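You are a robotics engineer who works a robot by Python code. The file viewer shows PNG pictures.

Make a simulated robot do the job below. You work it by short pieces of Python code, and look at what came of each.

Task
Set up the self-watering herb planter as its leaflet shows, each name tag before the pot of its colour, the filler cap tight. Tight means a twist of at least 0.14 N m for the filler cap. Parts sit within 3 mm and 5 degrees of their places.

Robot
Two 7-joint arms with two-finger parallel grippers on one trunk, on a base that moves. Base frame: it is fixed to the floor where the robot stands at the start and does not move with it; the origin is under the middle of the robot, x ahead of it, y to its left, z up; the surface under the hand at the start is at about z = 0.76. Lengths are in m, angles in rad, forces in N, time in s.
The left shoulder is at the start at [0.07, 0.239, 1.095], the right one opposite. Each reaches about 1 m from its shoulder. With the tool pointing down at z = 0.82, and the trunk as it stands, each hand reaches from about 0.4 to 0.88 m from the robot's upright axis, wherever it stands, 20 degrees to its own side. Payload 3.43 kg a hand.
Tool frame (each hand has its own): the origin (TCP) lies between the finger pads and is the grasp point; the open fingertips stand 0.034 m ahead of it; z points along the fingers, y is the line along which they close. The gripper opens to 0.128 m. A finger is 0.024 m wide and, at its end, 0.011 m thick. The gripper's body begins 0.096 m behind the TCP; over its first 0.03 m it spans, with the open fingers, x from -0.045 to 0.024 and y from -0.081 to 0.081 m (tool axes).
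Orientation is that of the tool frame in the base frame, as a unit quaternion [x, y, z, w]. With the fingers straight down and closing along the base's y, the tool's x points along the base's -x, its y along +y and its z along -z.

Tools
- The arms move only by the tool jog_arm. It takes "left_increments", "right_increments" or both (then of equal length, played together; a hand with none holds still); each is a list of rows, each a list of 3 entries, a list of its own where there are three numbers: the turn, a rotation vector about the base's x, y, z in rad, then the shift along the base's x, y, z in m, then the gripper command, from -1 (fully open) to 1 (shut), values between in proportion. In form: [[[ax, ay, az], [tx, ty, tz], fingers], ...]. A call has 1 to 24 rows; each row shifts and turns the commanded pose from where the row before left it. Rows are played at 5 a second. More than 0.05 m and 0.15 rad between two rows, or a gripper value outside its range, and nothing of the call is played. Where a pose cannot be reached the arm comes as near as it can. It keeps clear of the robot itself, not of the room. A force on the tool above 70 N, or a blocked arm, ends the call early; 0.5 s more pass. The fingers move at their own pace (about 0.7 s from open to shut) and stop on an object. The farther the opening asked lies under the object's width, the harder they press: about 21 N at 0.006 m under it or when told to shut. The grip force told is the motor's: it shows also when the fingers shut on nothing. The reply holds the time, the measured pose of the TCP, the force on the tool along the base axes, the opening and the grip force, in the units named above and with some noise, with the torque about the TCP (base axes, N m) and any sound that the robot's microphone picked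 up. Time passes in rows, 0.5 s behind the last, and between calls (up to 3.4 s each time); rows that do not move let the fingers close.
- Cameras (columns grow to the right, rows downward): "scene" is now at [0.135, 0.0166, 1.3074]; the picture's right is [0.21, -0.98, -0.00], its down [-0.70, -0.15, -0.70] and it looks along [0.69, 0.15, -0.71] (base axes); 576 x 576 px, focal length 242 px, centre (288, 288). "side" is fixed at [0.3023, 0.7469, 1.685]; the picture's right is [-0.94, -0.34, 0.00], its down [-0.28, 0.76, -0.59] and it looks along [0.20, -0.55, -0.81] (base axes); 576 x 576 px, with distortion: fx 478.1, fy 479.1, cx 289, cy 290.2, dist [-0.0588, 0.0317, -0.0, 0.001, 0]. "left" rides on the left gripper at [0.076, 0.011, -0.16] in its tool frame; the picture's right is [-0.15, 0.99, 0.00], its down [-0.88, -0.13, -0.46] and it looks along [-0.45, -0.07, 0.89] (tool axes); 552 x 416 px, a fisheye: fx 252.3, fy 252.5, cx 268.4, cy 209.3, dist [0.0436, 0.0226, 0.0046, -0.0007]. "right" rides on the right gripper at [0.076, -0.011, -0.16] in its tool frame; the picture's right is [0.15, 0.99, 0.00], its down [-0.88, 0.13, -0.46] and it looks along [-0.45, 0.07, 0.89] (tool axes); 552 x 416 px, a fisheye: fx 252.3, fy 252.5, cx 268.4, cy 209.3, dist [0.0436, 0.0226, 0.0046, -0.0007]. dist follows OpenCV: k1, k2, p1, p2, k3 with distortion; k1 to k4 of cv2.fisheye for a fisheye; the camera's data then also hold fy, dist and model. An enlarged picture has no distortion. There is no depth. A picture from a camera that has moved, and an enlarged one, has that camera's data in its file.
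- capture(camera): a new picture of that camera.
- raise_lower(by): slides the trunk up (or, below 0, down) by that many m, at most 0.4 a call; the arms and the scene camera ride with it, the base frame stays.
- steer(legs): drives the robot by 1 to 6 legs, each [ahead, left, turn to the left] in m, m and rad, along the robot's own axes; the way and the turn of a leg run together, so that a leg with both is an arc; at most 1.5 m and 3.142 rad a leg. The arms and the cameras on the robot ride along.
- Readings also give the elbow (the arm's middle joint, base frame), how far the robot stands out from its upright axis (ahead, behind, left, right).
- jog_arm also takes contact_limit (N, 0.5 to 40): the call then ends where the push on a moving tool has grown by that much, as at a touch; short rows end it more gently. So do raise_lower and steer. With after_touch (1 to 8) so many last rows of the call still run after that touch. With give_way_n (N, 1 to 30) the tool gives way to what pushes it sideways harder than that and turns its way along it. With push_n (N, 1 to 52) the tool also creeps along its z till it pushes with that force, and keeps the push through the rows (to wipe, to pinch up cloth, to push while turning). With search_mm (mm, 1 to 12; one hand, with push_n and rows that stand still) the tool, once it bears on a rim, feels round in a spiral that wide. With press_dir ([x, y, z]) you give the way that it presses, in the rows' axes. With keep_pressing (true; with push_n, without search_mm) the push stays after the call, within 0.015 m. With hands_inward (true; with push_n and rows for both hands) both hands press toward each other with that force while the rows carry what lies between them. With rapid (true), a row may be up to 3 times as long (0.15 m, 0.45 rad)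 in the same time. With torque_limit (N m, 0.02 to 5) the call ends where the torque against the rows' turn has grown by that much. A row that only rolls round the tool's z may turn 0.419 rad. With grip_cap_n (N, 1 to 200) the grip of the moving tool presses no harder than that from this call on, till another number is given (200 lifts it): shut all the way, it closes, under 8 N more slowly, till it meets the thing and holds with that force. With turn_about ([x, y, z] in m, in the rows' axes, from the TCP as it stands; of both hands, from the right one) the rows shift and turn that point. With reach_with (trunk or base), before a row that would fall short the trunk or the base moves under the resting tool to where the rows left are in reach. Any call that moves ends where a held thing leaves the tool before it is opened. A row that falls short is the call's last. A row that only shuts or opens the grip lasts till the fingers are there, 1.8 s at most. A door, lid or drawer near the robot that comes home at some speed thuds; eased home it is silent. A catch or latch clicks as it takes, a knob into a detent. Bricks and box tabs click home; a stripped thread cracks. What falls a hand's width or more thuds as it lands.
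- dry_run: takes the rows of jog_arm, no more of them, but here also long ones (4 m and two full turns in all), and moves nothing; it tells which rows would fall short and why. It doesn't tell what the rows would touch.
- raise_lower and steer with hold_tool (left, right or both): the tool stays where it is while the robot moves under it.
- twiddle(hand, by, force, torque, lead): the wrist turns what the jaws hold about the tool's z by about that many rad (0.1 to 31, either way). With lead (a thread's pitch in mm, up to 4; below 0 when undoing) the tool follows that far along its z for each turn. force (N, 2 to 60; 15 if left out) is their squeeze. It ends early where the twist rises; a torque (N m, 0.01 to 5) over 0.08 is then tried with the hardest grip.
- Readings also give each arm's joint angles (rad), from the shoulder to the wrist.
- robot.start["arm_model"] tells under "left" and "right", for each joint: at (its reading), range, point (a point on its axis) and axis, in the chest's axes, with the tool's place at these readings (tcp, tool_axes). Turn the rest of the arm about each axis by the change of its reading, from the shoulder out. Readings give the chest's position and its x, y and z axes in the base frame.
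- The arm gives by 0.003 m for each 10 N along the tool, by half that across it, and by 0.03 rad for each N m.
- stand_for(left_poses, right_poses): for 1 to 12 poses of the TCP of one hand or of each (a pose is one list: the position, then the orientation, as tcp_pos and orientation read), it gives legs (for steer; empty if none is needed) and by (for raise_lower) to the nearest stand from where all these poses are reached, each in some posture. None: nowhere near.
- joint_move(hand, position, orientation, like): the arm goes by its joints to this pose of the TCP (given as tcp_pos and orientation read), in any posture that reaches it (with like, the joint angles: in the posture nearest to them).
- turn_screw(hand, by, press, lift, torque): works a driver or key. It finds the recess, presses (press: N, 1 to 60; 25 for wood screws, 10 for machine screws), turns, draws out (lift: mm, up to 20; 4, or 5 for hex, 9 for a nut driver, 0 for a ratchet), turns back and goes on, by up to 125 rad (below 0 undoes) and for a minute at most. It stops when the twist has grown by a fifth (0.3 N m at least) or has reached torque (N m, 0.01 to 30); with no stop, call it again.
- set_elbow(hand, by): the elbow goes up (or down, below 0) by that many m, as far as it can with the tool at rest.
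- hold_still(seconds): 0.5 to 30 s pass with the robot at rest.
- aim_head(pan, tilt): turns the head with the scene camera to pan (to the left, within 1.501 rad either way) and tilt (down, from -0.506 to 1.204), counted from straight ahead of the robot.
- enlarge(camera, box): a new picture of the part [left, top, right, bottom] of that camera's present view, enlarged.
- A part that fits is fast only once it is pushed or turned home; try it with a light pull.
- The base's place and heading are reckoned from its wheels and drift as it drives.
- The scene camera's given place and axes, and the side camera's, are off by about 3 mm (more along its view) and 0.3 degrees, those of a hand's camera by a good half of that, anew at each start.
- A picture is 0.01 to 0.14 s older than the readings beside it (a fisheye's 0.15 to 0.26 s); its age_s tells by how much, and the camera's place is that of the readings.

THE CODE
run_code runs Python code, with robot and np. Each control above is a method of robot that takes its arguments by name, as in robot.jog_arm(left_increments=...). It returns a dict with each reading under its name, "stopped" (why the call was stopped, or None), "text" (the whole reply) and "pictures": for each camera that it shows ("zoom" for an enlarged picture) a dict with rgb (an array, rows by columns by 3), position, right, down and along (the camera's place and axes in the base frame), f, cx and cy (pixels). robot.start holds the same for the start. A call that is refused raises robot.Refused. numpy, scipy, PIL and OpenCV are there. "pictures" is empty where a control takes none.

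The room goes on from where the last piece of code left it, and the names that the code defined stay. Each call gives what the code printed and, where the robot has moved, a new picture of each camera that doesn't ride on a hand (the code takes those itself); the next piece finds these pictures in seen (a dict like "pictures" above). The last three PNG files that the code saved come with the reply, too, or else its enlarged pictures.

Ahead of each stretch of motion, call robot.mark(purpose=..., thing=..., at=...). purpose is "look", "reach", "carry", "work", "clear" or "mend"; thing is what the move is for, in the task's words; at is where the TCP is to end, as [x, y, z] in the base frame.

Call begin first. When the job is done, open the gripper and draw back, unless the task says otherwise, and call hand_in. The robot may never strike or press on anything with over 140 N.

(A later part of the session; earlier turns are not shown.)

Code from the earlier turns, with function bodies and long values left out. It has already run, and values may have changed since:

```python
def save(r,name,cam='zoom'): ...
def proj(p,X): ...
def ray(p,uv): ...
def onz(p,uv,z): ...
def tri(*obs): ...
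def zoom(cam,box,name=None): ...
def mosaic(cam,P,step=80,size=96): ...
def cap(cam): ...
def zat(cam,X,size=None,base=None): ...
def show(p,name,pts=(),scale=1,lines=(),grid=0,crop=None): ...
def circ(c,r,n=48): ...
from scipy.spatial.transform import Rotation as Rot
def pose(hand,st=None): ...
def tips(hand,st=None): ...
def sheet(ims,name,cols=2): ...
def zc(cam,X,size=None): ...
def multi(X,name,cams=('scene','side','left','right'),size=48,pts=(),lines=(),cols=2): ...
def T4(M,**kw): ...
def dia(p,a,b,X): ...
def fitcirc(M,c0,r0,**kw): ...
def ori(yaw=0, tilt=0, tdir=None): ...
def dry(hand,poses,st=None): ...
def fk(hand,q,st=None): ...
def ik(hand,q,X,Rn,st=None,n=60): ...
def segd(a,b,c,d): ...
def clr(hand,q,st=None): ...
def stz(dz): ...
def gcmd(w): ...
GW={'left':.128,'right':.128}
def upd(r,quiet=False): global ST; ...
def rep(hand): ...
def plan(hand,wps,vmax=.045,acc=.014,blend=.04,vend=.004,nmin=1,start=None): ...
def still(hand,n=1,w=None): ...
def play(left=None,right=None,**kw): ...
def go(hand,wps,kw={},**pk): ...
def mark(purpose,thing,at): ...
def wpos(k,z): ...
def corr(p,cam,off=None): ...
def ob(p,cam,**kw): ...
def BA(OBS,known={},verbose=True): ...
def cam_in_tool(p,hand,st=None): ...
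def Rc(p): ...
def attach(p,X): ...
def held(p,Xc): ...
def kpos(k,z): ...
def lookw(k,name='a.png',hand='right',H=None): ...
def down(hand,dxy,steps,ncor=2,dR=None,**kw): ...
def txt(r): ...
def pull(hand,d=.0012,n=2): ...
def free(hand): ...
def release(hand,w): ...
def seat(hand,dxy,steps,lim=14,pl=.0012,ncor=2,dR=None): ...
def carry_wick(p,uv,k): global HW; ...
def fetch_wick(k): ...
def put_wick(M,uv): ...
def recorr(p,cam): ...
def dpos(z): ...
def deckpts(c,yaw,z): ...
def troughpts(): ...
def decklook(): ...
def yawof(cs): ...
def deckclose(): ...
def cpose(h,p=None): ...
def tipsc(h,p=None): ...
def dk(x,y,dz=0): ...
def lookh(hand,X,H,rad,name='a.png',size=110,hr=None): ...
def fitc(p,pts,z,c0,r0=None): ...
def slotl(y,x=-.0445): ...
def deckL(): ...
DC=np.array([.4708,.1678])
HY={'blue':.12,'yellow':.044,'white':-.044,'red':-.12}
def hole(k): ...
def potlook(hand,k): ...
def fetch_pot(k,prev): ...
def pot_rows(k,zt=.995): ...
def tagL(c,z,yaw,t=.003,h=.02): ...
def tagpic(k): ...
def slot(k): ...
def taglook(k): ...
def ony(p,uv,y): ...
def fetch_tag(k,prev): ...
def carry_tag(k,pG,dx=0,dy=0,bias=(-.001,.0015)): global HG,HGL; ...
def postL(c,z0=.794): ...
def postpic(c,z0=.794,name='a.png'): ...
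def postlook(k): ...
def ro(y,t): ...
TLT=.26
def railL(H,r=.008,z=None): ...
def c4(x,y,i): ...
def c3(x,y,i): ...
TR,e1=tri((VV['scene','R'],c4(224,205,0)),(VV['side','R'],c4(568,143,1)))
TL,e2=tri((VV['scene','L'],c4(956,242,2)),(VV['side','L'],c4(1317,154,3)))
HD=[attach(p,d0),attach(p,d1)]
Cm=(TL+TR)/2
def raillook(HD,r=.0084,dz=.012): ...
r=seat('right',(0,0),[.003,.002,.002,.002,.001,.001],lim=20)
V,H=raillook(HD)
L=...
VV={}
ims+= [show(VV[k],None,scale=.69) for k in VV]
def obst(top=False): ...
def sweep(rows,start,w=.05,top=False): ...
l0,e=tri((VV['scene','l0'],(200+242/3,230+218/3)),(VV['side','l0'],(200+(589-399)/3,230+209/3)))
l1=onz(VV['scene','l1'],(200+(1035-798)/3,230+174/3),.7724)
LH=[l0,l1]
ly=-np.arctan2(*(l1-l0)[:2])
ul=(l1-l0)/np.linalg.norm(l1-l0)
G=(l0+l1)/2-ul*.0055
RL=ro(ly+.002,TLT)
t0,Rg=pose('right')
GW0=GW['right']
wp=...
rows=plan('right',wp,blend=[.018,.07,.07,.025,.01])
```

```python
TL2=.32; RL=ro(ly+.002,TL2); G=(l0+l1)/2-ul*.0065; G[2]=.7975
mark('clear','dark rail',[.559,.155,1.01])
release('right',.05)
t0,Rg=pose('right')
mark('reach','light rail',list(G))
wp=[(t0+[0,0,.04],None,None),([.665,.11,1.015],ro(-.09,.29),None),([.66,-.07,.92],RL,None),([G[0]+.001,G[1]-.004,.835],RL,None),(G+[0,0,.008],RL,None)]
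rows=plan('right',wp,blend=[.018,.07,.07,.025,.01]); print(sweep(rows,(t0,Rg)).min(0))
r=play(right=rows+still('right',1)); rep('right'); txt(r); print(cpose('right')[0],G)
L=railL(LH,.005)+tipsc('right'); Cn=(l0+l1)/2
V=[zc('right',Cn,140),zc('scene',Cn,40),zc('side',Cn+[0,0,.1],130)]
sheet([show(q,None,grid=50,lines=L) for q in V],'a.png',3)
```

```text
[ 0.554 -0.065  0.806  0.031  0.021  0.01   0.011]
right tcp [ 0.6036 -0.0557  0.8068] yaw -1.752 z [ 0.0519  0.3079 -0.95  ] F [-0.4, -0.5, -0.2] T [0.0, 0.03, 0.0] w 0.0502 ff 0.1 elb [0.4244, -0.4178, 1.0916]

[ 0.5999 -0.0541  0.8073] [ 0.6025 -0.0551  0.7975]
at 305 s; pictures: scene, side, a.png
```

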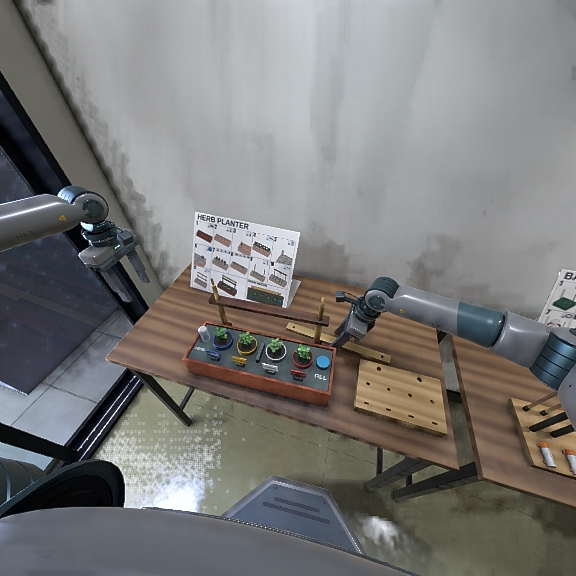

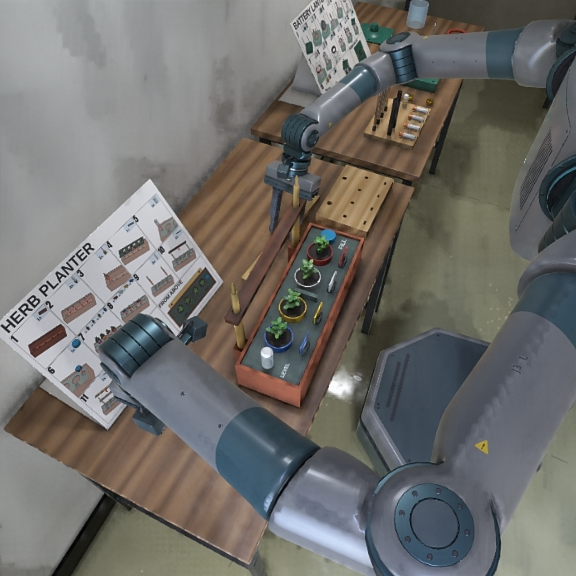

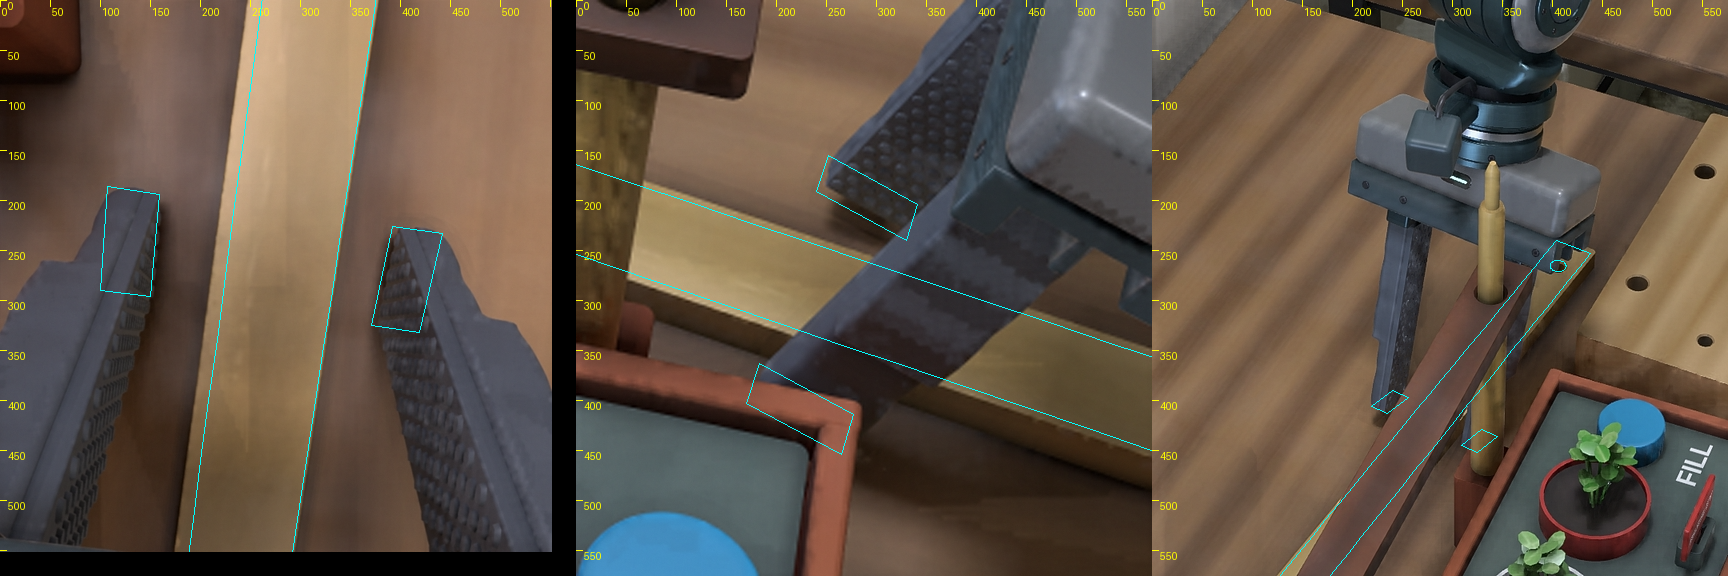

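```python
r=seat('right',(.0012,-.0002),[.005,.003,.001],lim=6)
r=play(right=still('right',1,0)); rep('right'); txt(r); print(cpose('right'))
ims=[];VV={}
for n,Hh in(('l0',LH[0]),('l1',LH[1])):
    for cam,sz in(('scene',30),('side',36)):
        VV[cam,n]=zc(cam,Hh,sz); ims.append(show(VV[cam,n],None,scale=3,crop=(200,230,333,363),lines=[circ(Hh,.0054)]))
VV['right']=zc('right',l1,80); ims.append(show(VV['right'],None,grid=50,lines=railL(LH,.0054),scale=.72))
sheet(ims,'a.png',3)
```

```text
right tcp [ 0.603  -0.0546  0.7969] yaw -1.752 z [ 0.0519  0.3079 -0.95  ] F [0.7, 0.2, 0.6] T [-0.02, 0.0, -0.02] w 0.0502 ff 0.1 elb [0.4213, -0.4189, 1.0873]

right tcp [ 0.6033 -0.0541  0.7966] yaw -1.753 z [ 0.0509  0.3095 -0.9495] F [0.1, 0.0, -0.1] T [-0.02, 0.01, 0.01] w 0.0272 ff 20.8 elb [0.4237, -0.4184, 1.0891]
left_mean force: [-0.35, 0.2, -0.01] | right_mean force: [0.02, 0.12, 0.02]
(array([ 0.6023, -0.0543,  0.7987]), array([[ 0.1726,  0.9837,  0.0506],
       [ 0.9342, -0.1798,  0.3082],
       [ 0.3123, -0.0059, -0.95  ]]))
at 307 s; pictures: scene, side, a.png
```

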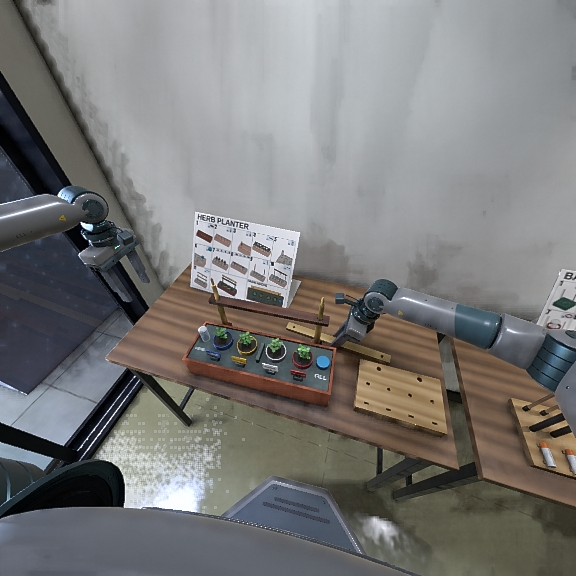

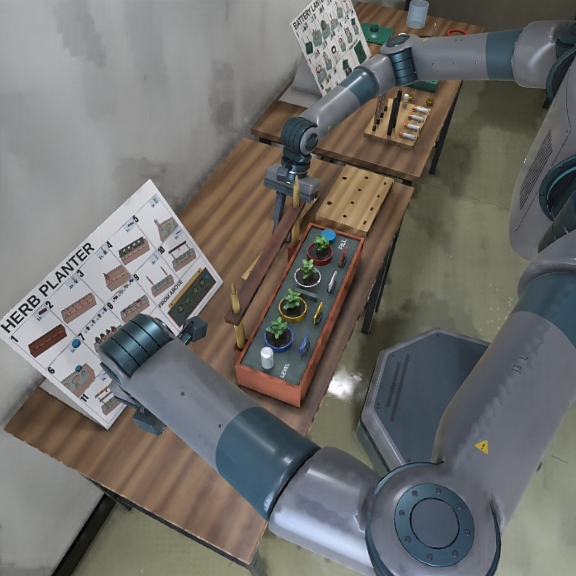

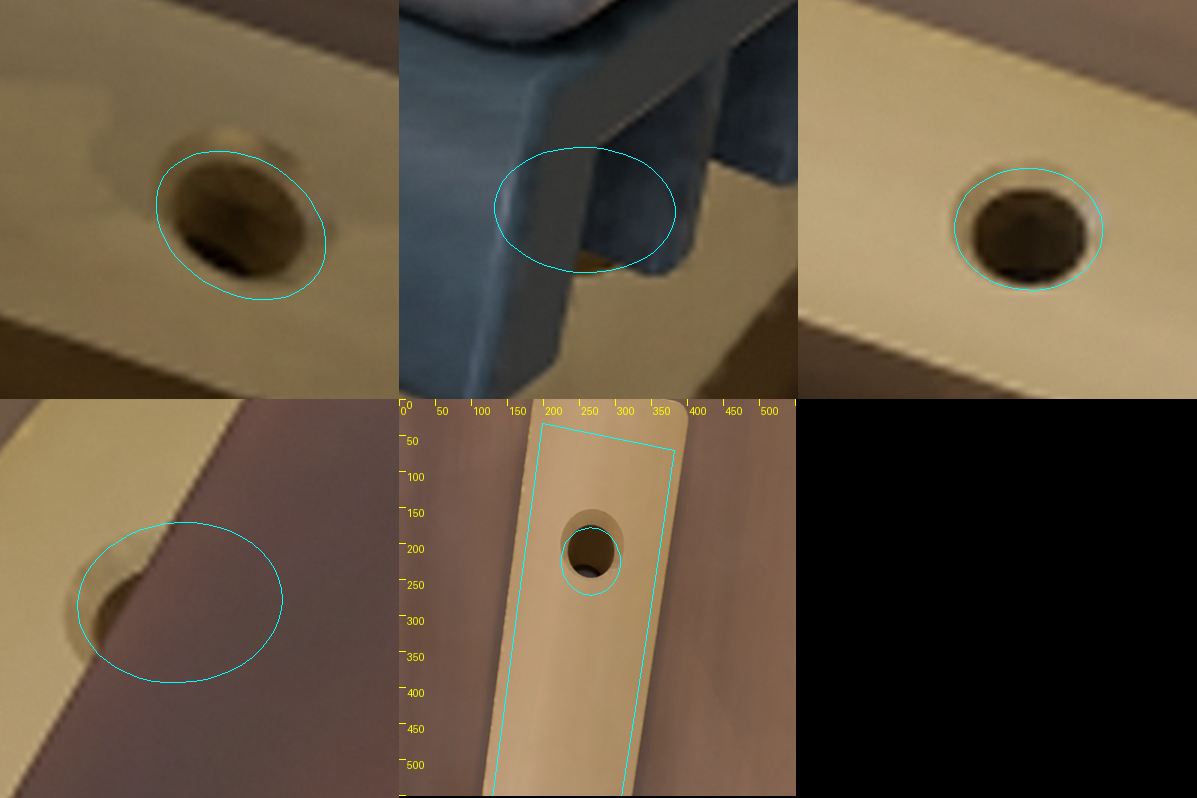

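```python
l0=onz(VV['scene','l0'],(200+246/3,230+210/3),.7724); l1=onz(VV['scene','l1'],(200+(1030-798)/3,230+225/3),.7724); print(l0,l1,np.linalg.norm(l1-l0))
p=zc('right',l1,80); t0,Rg=cpose('right')
HL=[attach(p,l0),attach(p,l1)]
dyaw=-np.arctan2(*(TL-TR)[:2])+np.arctan2(*(l1-l0)[:2])+.002; Rz=Rot.from_rotvec([0,0,dyaw]).as_matrix()
T=Cm+[0,0,.012+.007]+Rz@(t0-(l0+l1)/2)+[-.0012,-.0025,0]; print(T,dyaw)
Rh=Rot.from_rotvec([0,0,dyaw*.3]).as_matrix()@Rg; Rh2=Rot.from_rotvec([0,0,dyaw*.7]).as_matrix()@Rg
wp=[(t0+[0.003,0,.035],None,None),([.655,-.05,.93],Rh,None),([.645,.02,1.06],Rh2,None),([.60,.12,1.097],Rz@Rg,None),([T[0],T[1],1.092],None,None),(T,None,None)]
rows=plan('right',wp,blend=[.018,.06,.06,.03,.012,.01],start=(t0,Rg)); S_=sweep(rows,(t0,Rg),w=.028); print(len(rows),S_.min(0))
assert S_[:,3:].min()>.015
mark('carry','light rail onto the post tips',[T[0],T[1],1.043])
r=play(right=rows+still('right',2)); rep('right'); txt(r); print(cpose('right')[0],T)
V,H=raillook(HL,.0056)
sheet([show(V[k],None,scale=3,crop=(180,170,360,350)) for k in V if k[0]!='right'],'b.png',2)
```

```text
[ 0.577  -0.1964  0.7724] [0.6318 0.0986 0.7724] 0.300104869892374
[0.5521 0.1565 1.0751] 0.1495867296336236
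14 [ 0.552 -0.054  0.811  0.032  0.018  0.082  0.04 ]
right tcp [0.5529 0.1549 1.0728] yaw -1.608 z [ 0.0088  0.3206 -0.9472] F [-0.6, 0.8, -1.1] T [0.03, 0.01, 0.03] w 0.0272 ff 21.0 elb [0.5021, -0.2555, 1.2436]
left_mean force: [0.22, -0.07, -0.34] | right_mean force: [0.01, 0.26, -1.0]
[0.5515 0.1554 1.0741] [0.5521 0.1565 1.0751]
holes [0.5473 0.0113 1.0468] [0.5587 0.3112 1.0489] err [-0.0019 -0.0034  0.0168] [-0.0012 -0.0033  0.0193]
at 310 s; pictures: scene, side, a.png, b.png
```

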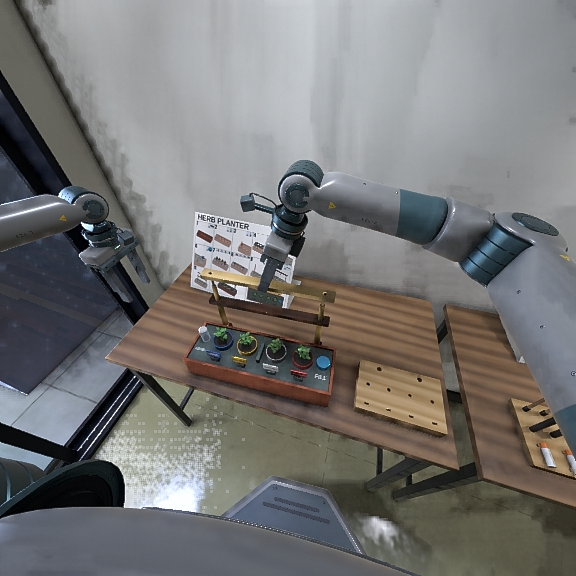

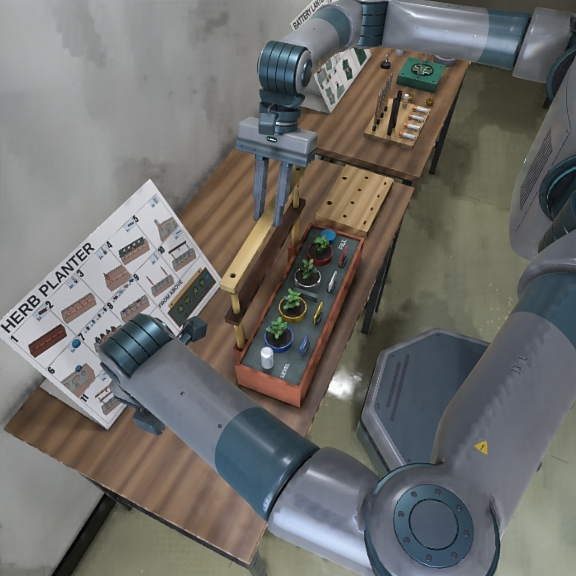

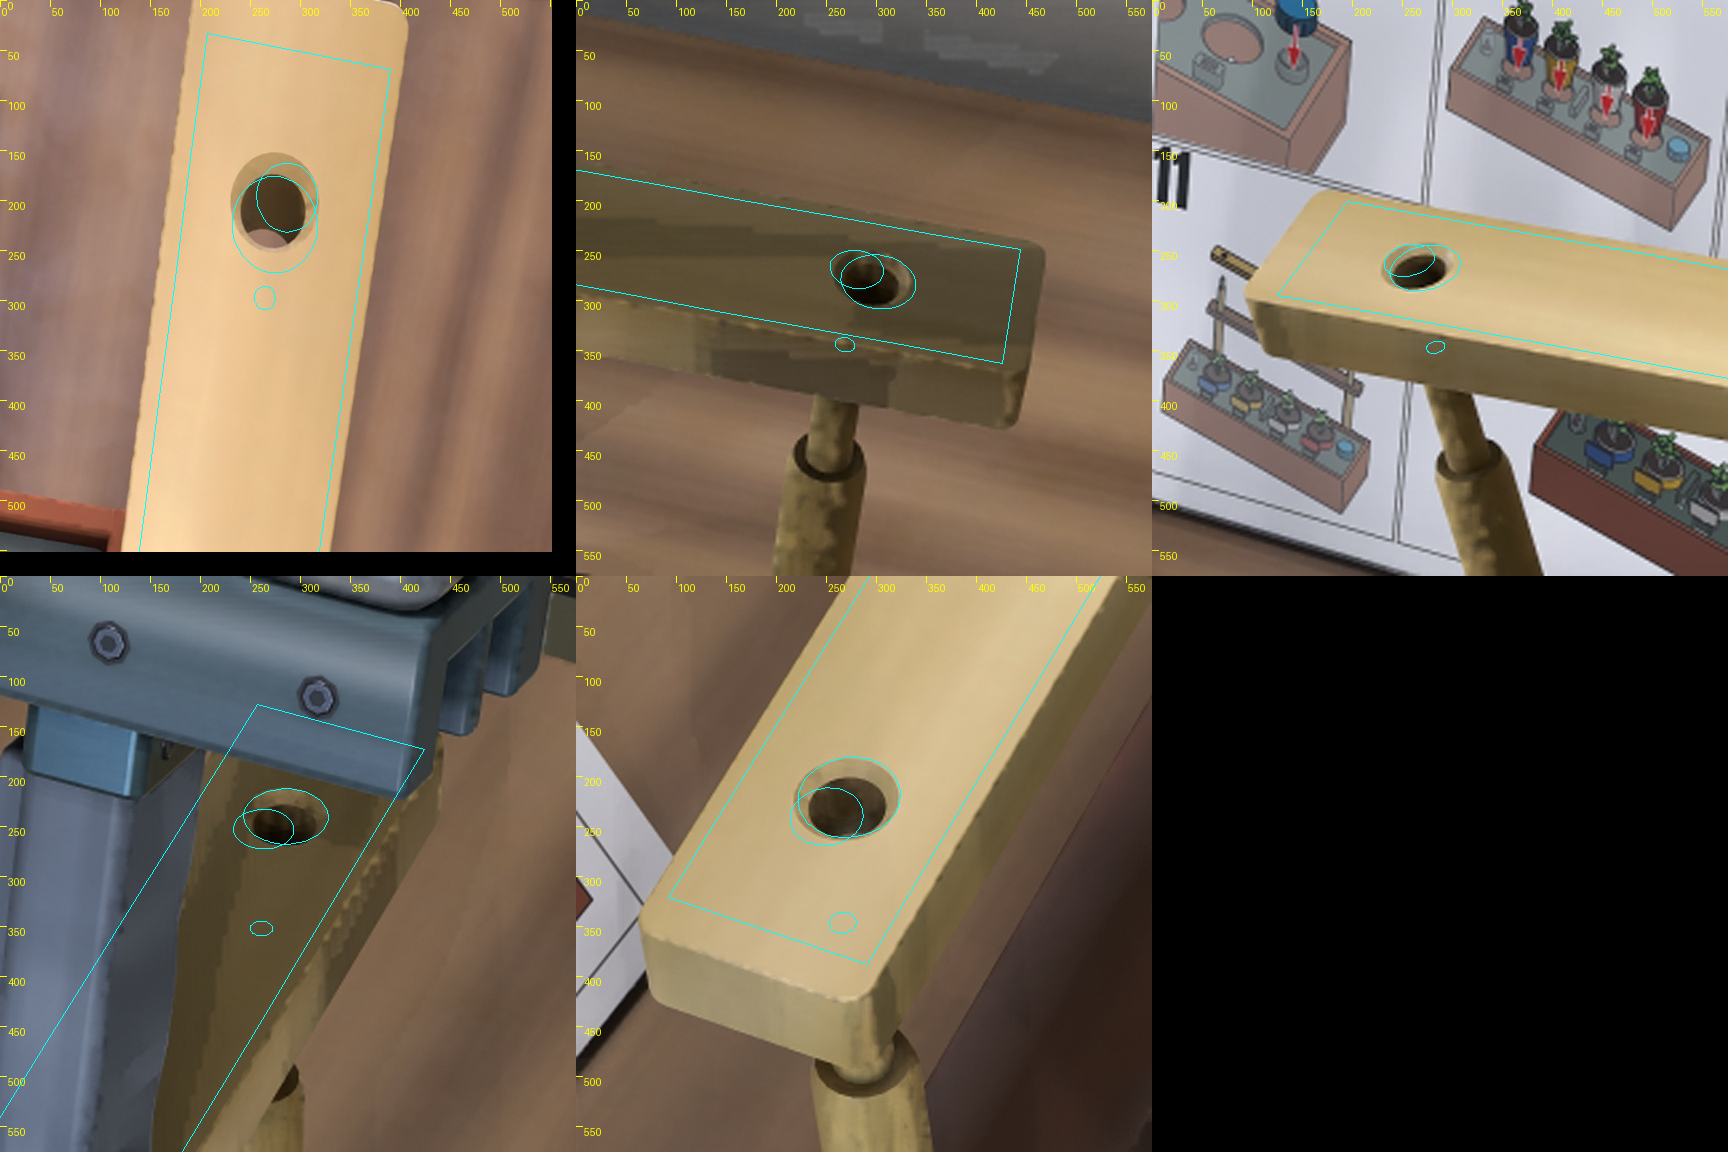

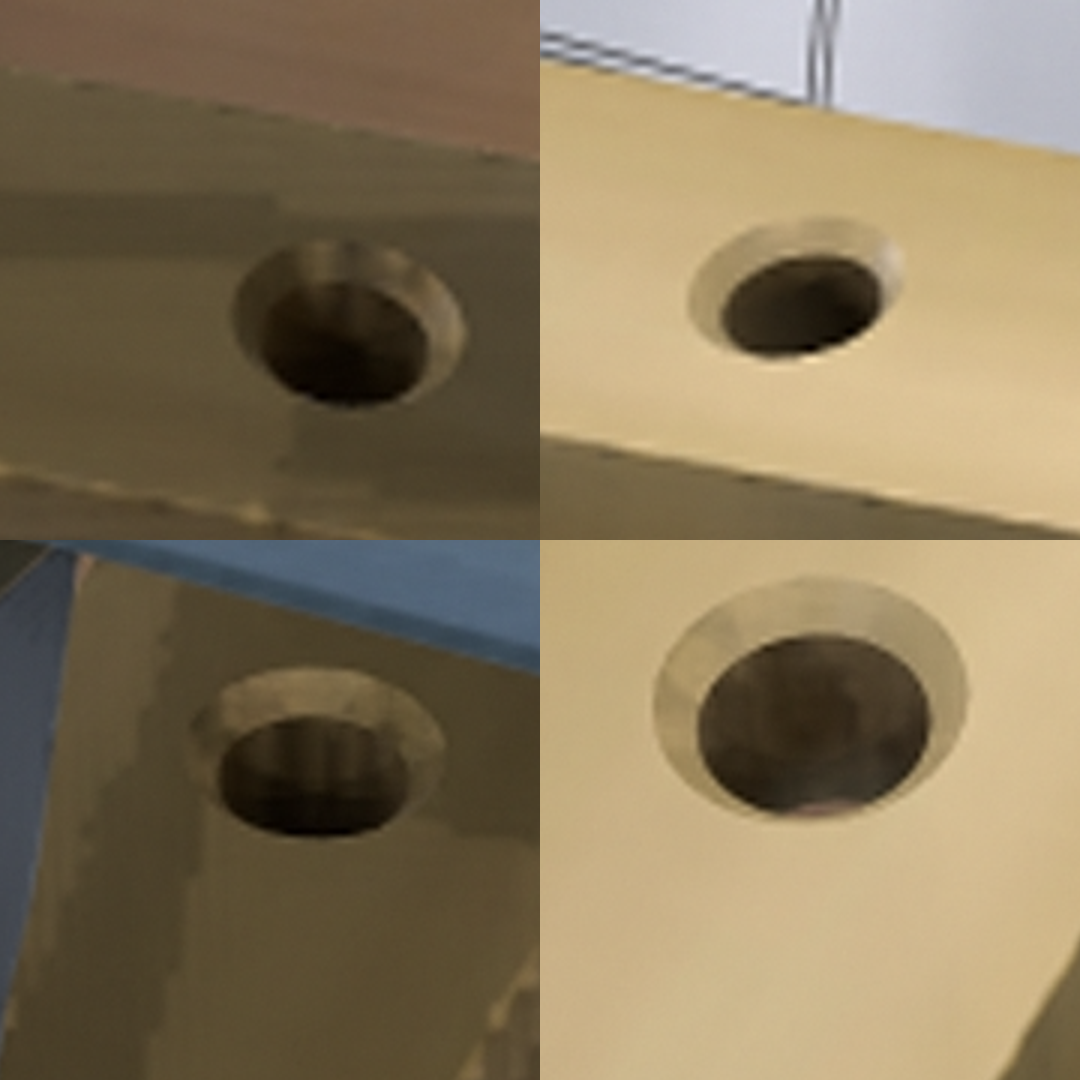

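```python
f=lambda x,y:(180+(x%540)/3,170+(y%540)/3)
hR,e=tri((V['scene','R'],f(349,322)),(V['side','R'],f(316,750)))
hL,e2=tri((V['scene','L'],f(797,289)),(V['side','L'],f(811,700)))
print(hR-TR,e,hL-TL,e2,np.linalg.norm(hL-hR))
ims=[show(V[k],None,grid=50,lines=[circ((TR if k[1]=='R' else TL)-[0,0,.025],.0058)]) for k in V if k[0]!='right']
sheet(ims,'a.png',2)
```

```text
[-0.0021 -0.0024  0.0177] [0. 0.] [-0.0015 -0.0024  0.02  ] [0.0002 0.0002] 0.3000819747240143
at 310 s; pictures: a.png
```

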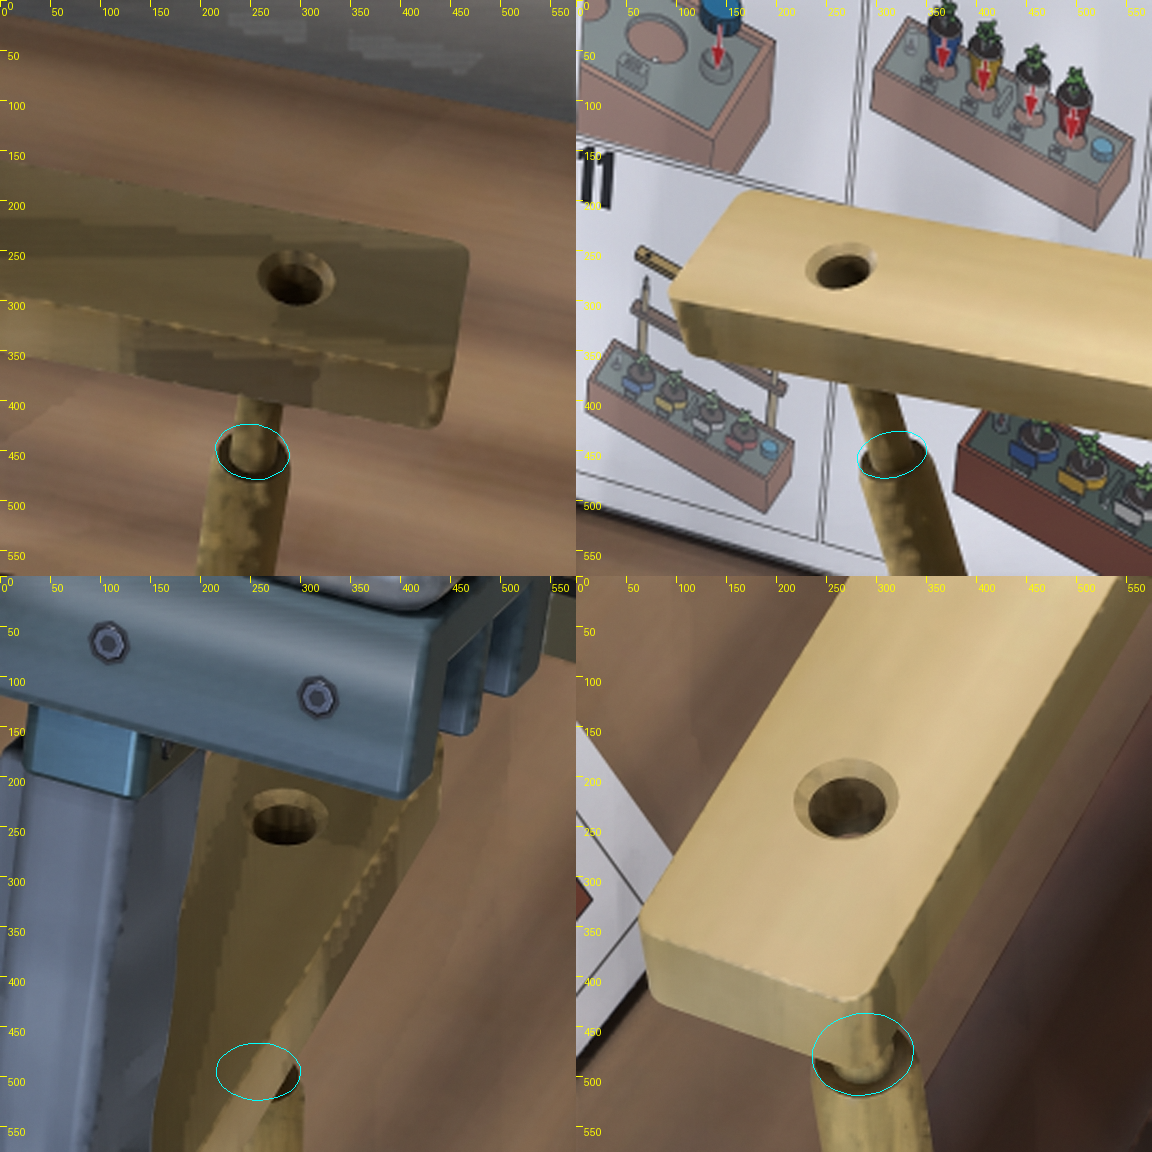

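```python
r=seat('right',(.0018,.0025),[.002,.003,.004,.004,.005,.005,.004,.003,.002,.002,.002,.002,.002,.002],lim=16,dR=[-.006,0,.001]); print(r['stopped'])
V,H=raillook(HL,.0056)
sheet([show(q,None,grid=50) for q in V.values()],'a.png',3)
sheet([show(V[k],None,scale=3,crop=(180,170,360,350)) for k in V if k[0]!='right'],'b.png',2)
```

```text
STOPPED: stopped in row 14 (right hand): the force on the tool changed by as much as was asked; the commanded pose now lies on the row's line, as far along as the tool got
right tcp [0.5547 0.157  1.0423] yaw -1.606 z [ 0.0099  0.3169 -0.9484] F [-1.5, -0.2, 0.8] T [0.22, 0.0, 0.03] w 0.0272 ff 20.9 elb [0.4972, -0.2514, 1.225]
stopped in row 14 (right hand): the force on the tool changed by as much as was asked; the commanded pose now lies on the row's line, as far along as the tool got
stopped in row 14 (right hand): the force on the tool changed by as much as was asked; the commanded pose now lies on the row's line, as far along as the tool got
holes [0.5491 0.013  1.0163] [0.5605 0.3128 1.0173] err [-0.0001 -0.0018 -0.0137] [ 0.0005 -0.0017 -0.0122]
at 313 s; pictures: scene, side, a.png, b.png
```

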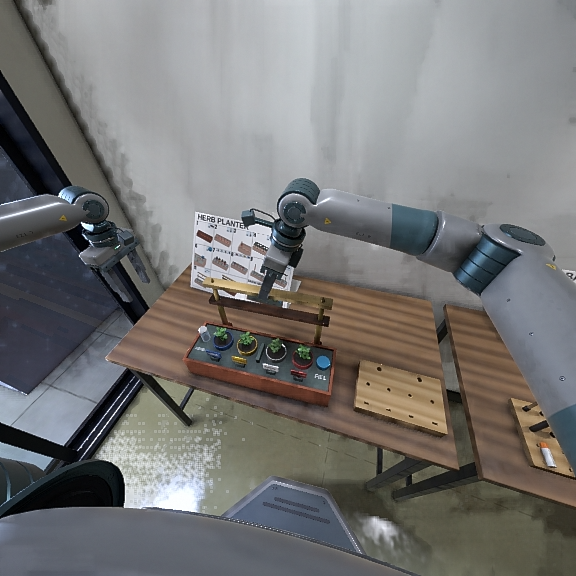

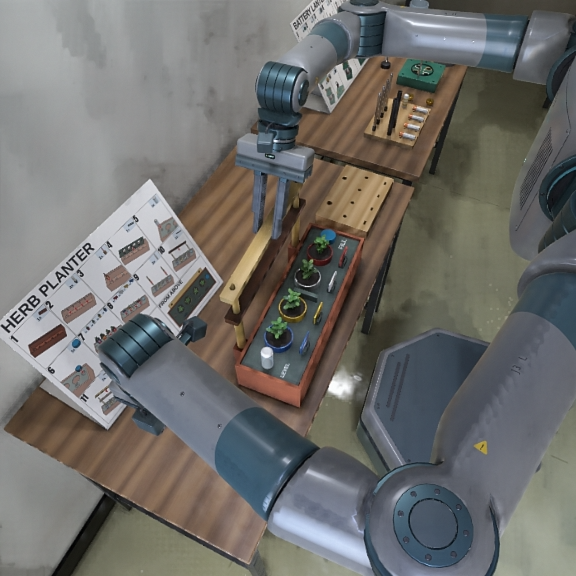

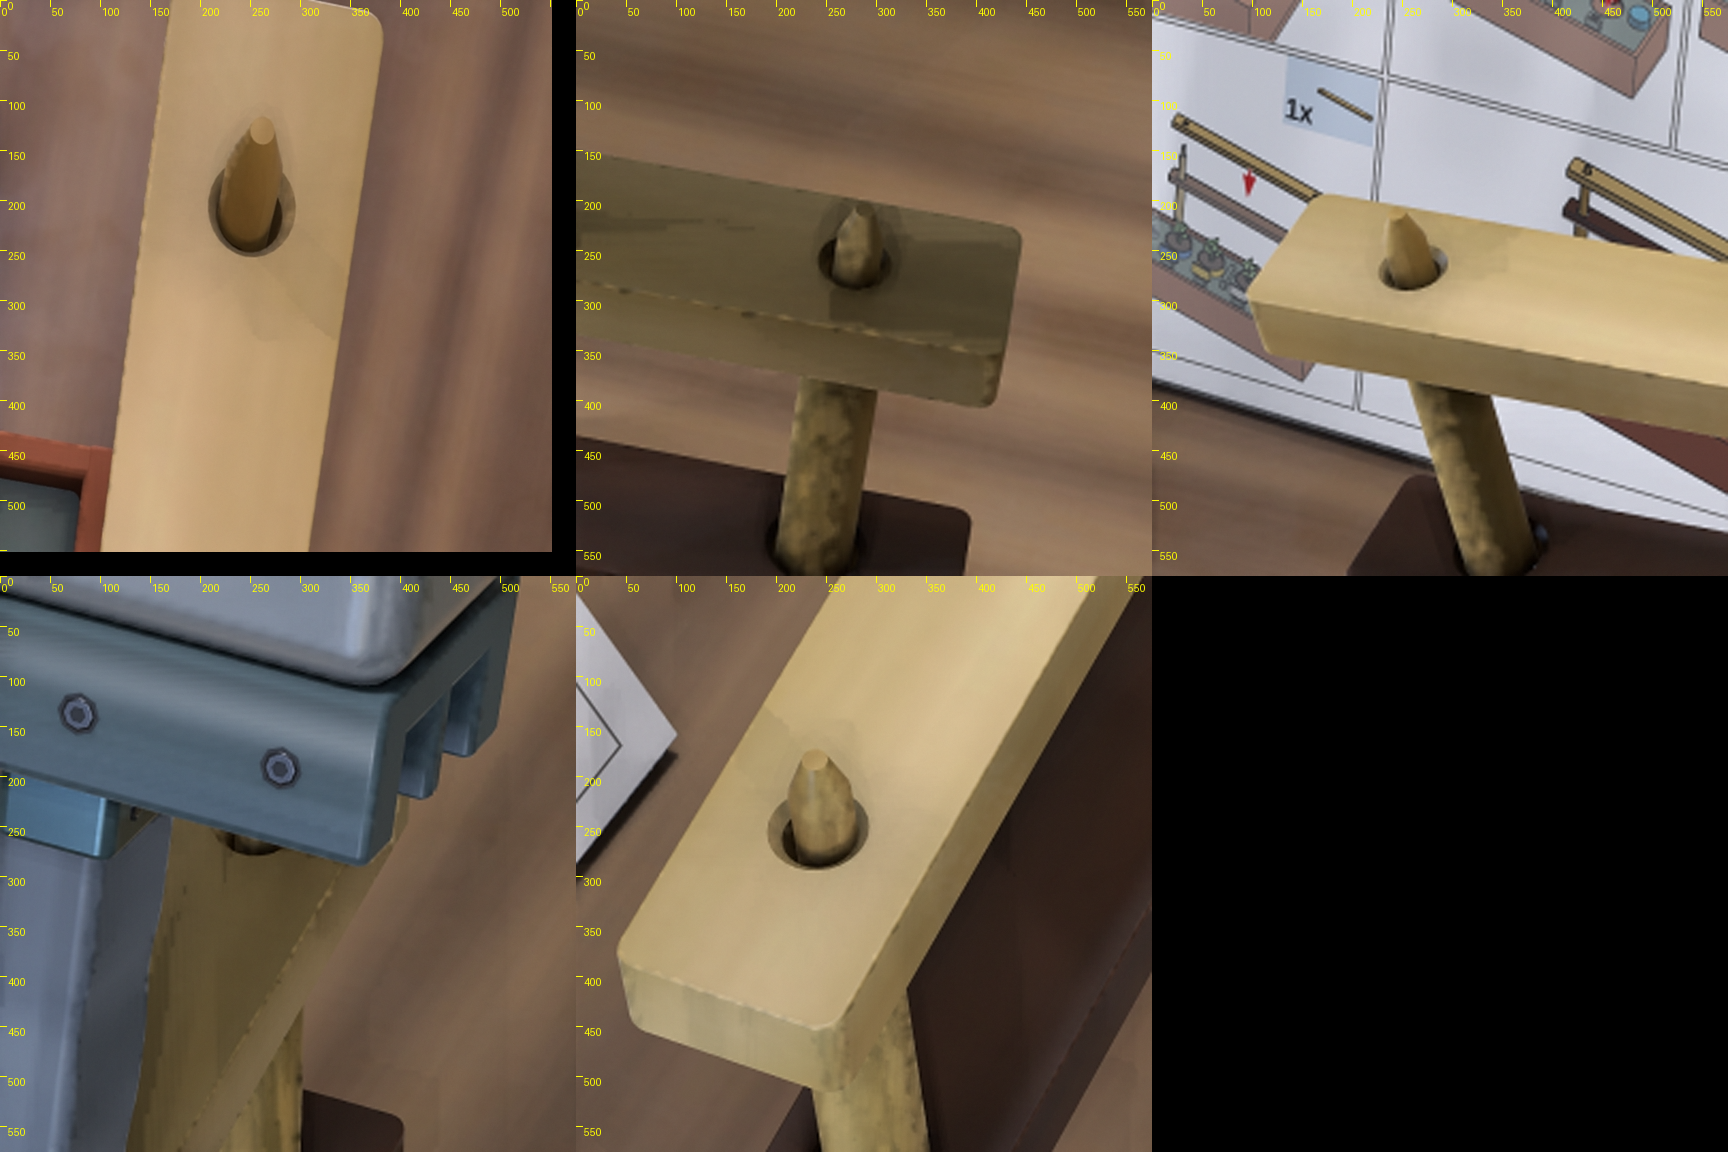

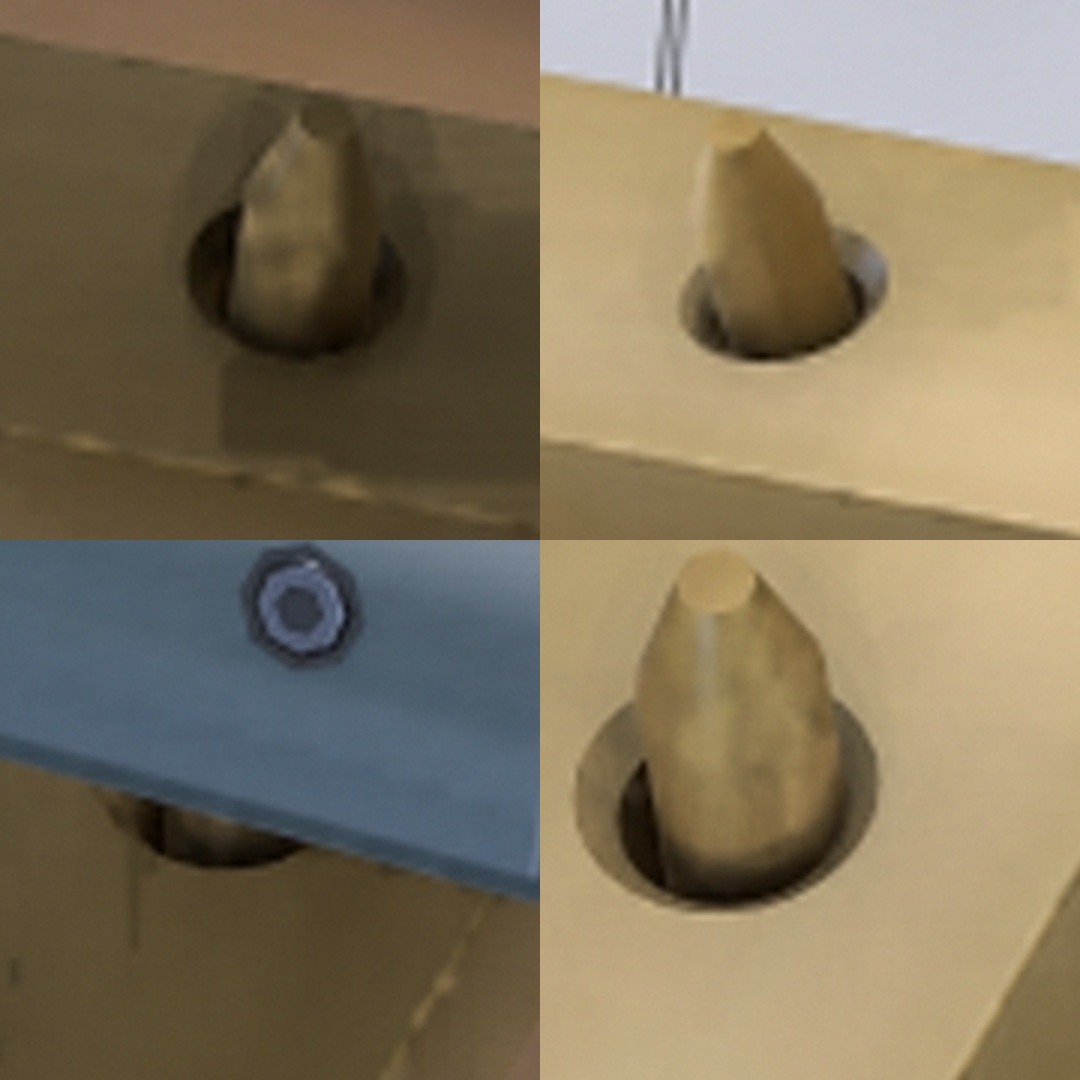

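```python
mark('clear','light rail',[.50,-.16,1.11])
release('right',.055)
t0,Rg=pose('right')
rows=plan('right',[(t0+[0,0,.055],None,None),([.50,-.16,1.11],None,.08)],blend=[.025,.01]); print(sweep(rows,(t0,Rg),w=.055,top=True).min(0))
r=play(right=rows+still('right',1,.08)); rep('right'); rep('left'); txt(r)
Cc=np.array([DC[0],DC[1],.88])
sheet([show(zc('scene',Cc,170),None,scale=1.5),show(zc('side',Cc,270),None,scale=1.5)],'a.png',2)
ims=[]
for cam,sz in(('scene',40),('side',48)):
    for k in range(4): ims.append(show(zc(cam,np.r_[np.array(slot(k))[:2],.85]+[.012,0,0],sz),None,scale=.8))
sheet(ims,'b.png',4)
```

```text
[ 0.5   -0.16   1.054  0.104  0.17   0.013  0.014]
right tcp [ 0.5016 -0.1613  1.1081] yaw -1.606 z [ 0.0083  0.3072 -0.9516] F [0.3, 0.2, -0.8] T [0.0, 0.0, 0.03] w 0.0792 ff 0.0 elb [0.3797, -0.5389, 1.2515]
left tcp [0.54   0.5622 0.9826] yaw 1.534 z [-0.0057  0.0001 -1.    ] F [0.3, -0.1, -0.2] T [-0.03, -0.01, 0.03] w 0.0691 ff 0.0 elb [0.2119, 0.6431, 1.2556]

Traceback (most recent call last):
  File "code137", line 10, in <module>
    for k in range(4): ims.append(show(zc(cam,np.r_[np.array(slot(k))[:2],.85]+[.012,0,0],sz),None,scale=.8))
                                                             ~~~~^^^
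  File "code92", line 3, in slot
    def slot(k): return dk(-.0445,HY[k],.016)
                                  ~~^^^
KeyError: 0
at 317 s; pictures: scene, side, a.png
```

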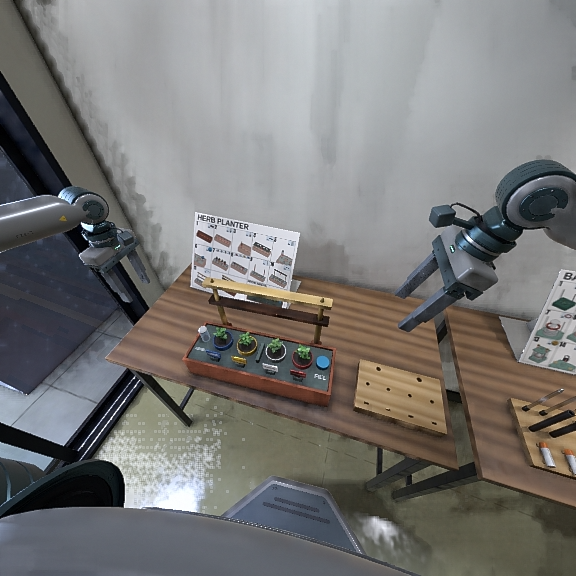

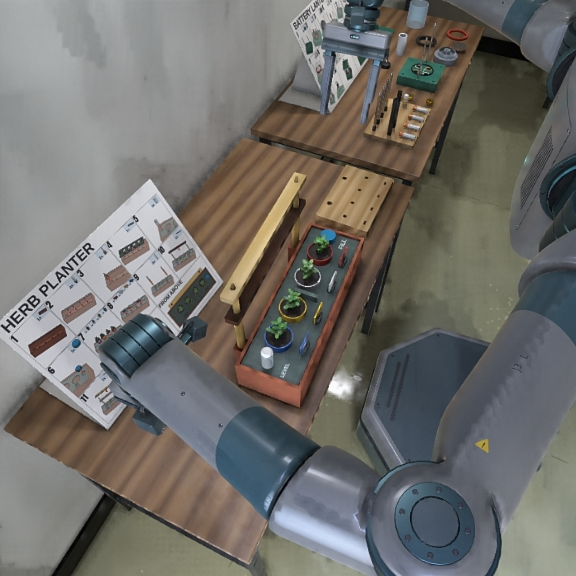

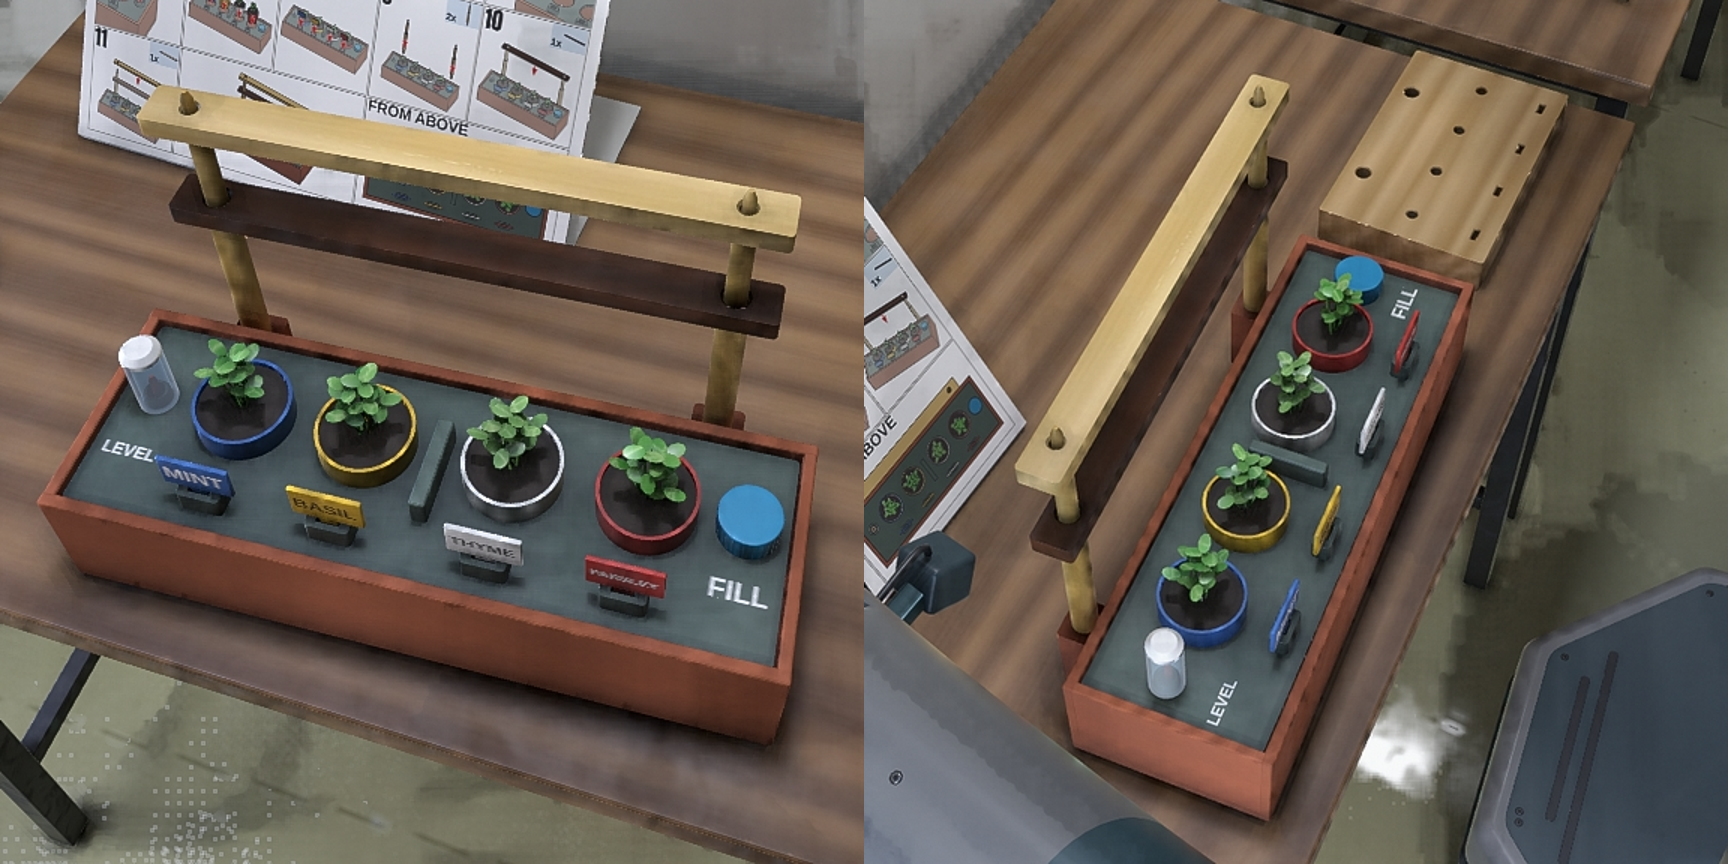

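```python
print(HY)
ims=[]
for cam,sz in(('scene',30),('side',36)):
    for k in HY:
        q=zc(cam,np.array(slot(k))+[0,0,.008],sz); ims.append(show(q,None,scale=.8))
sheet(ims,'a.png',4)
ims=[]
for cam,sz in(('scene',40),('side',56)):
    for k in HY:
        h=np.array(hole(k)); q=zc(cam,h+[0,0,.015],sz); ims.append(show(q,None,scale=.8,lines=[circ(np.r_[h[:2],.8365],.022)]))
sheet(ims,'b.png',4)
ims=[]
for cam,sz in(('scene',60),('side',70)):
    for Tt in(TL,TR):
        L=[circ(np.r_[Tt[:2],1.017],.0056),circ(np.r_[Tt[:2],.9473],.0084),circ(Tt,.0015)]
        ims.append(show(zc(cam,np.r_[Tt[:2],.975],sz),None,lines=L))
sheet(ims,'c.png',2)
```

```text
{'blue': 0.12, 'yellow': 0.044, 'white': -0.044, 'red': -0.12}
at 317 s; pictures: a.png, b.png, c.png
```

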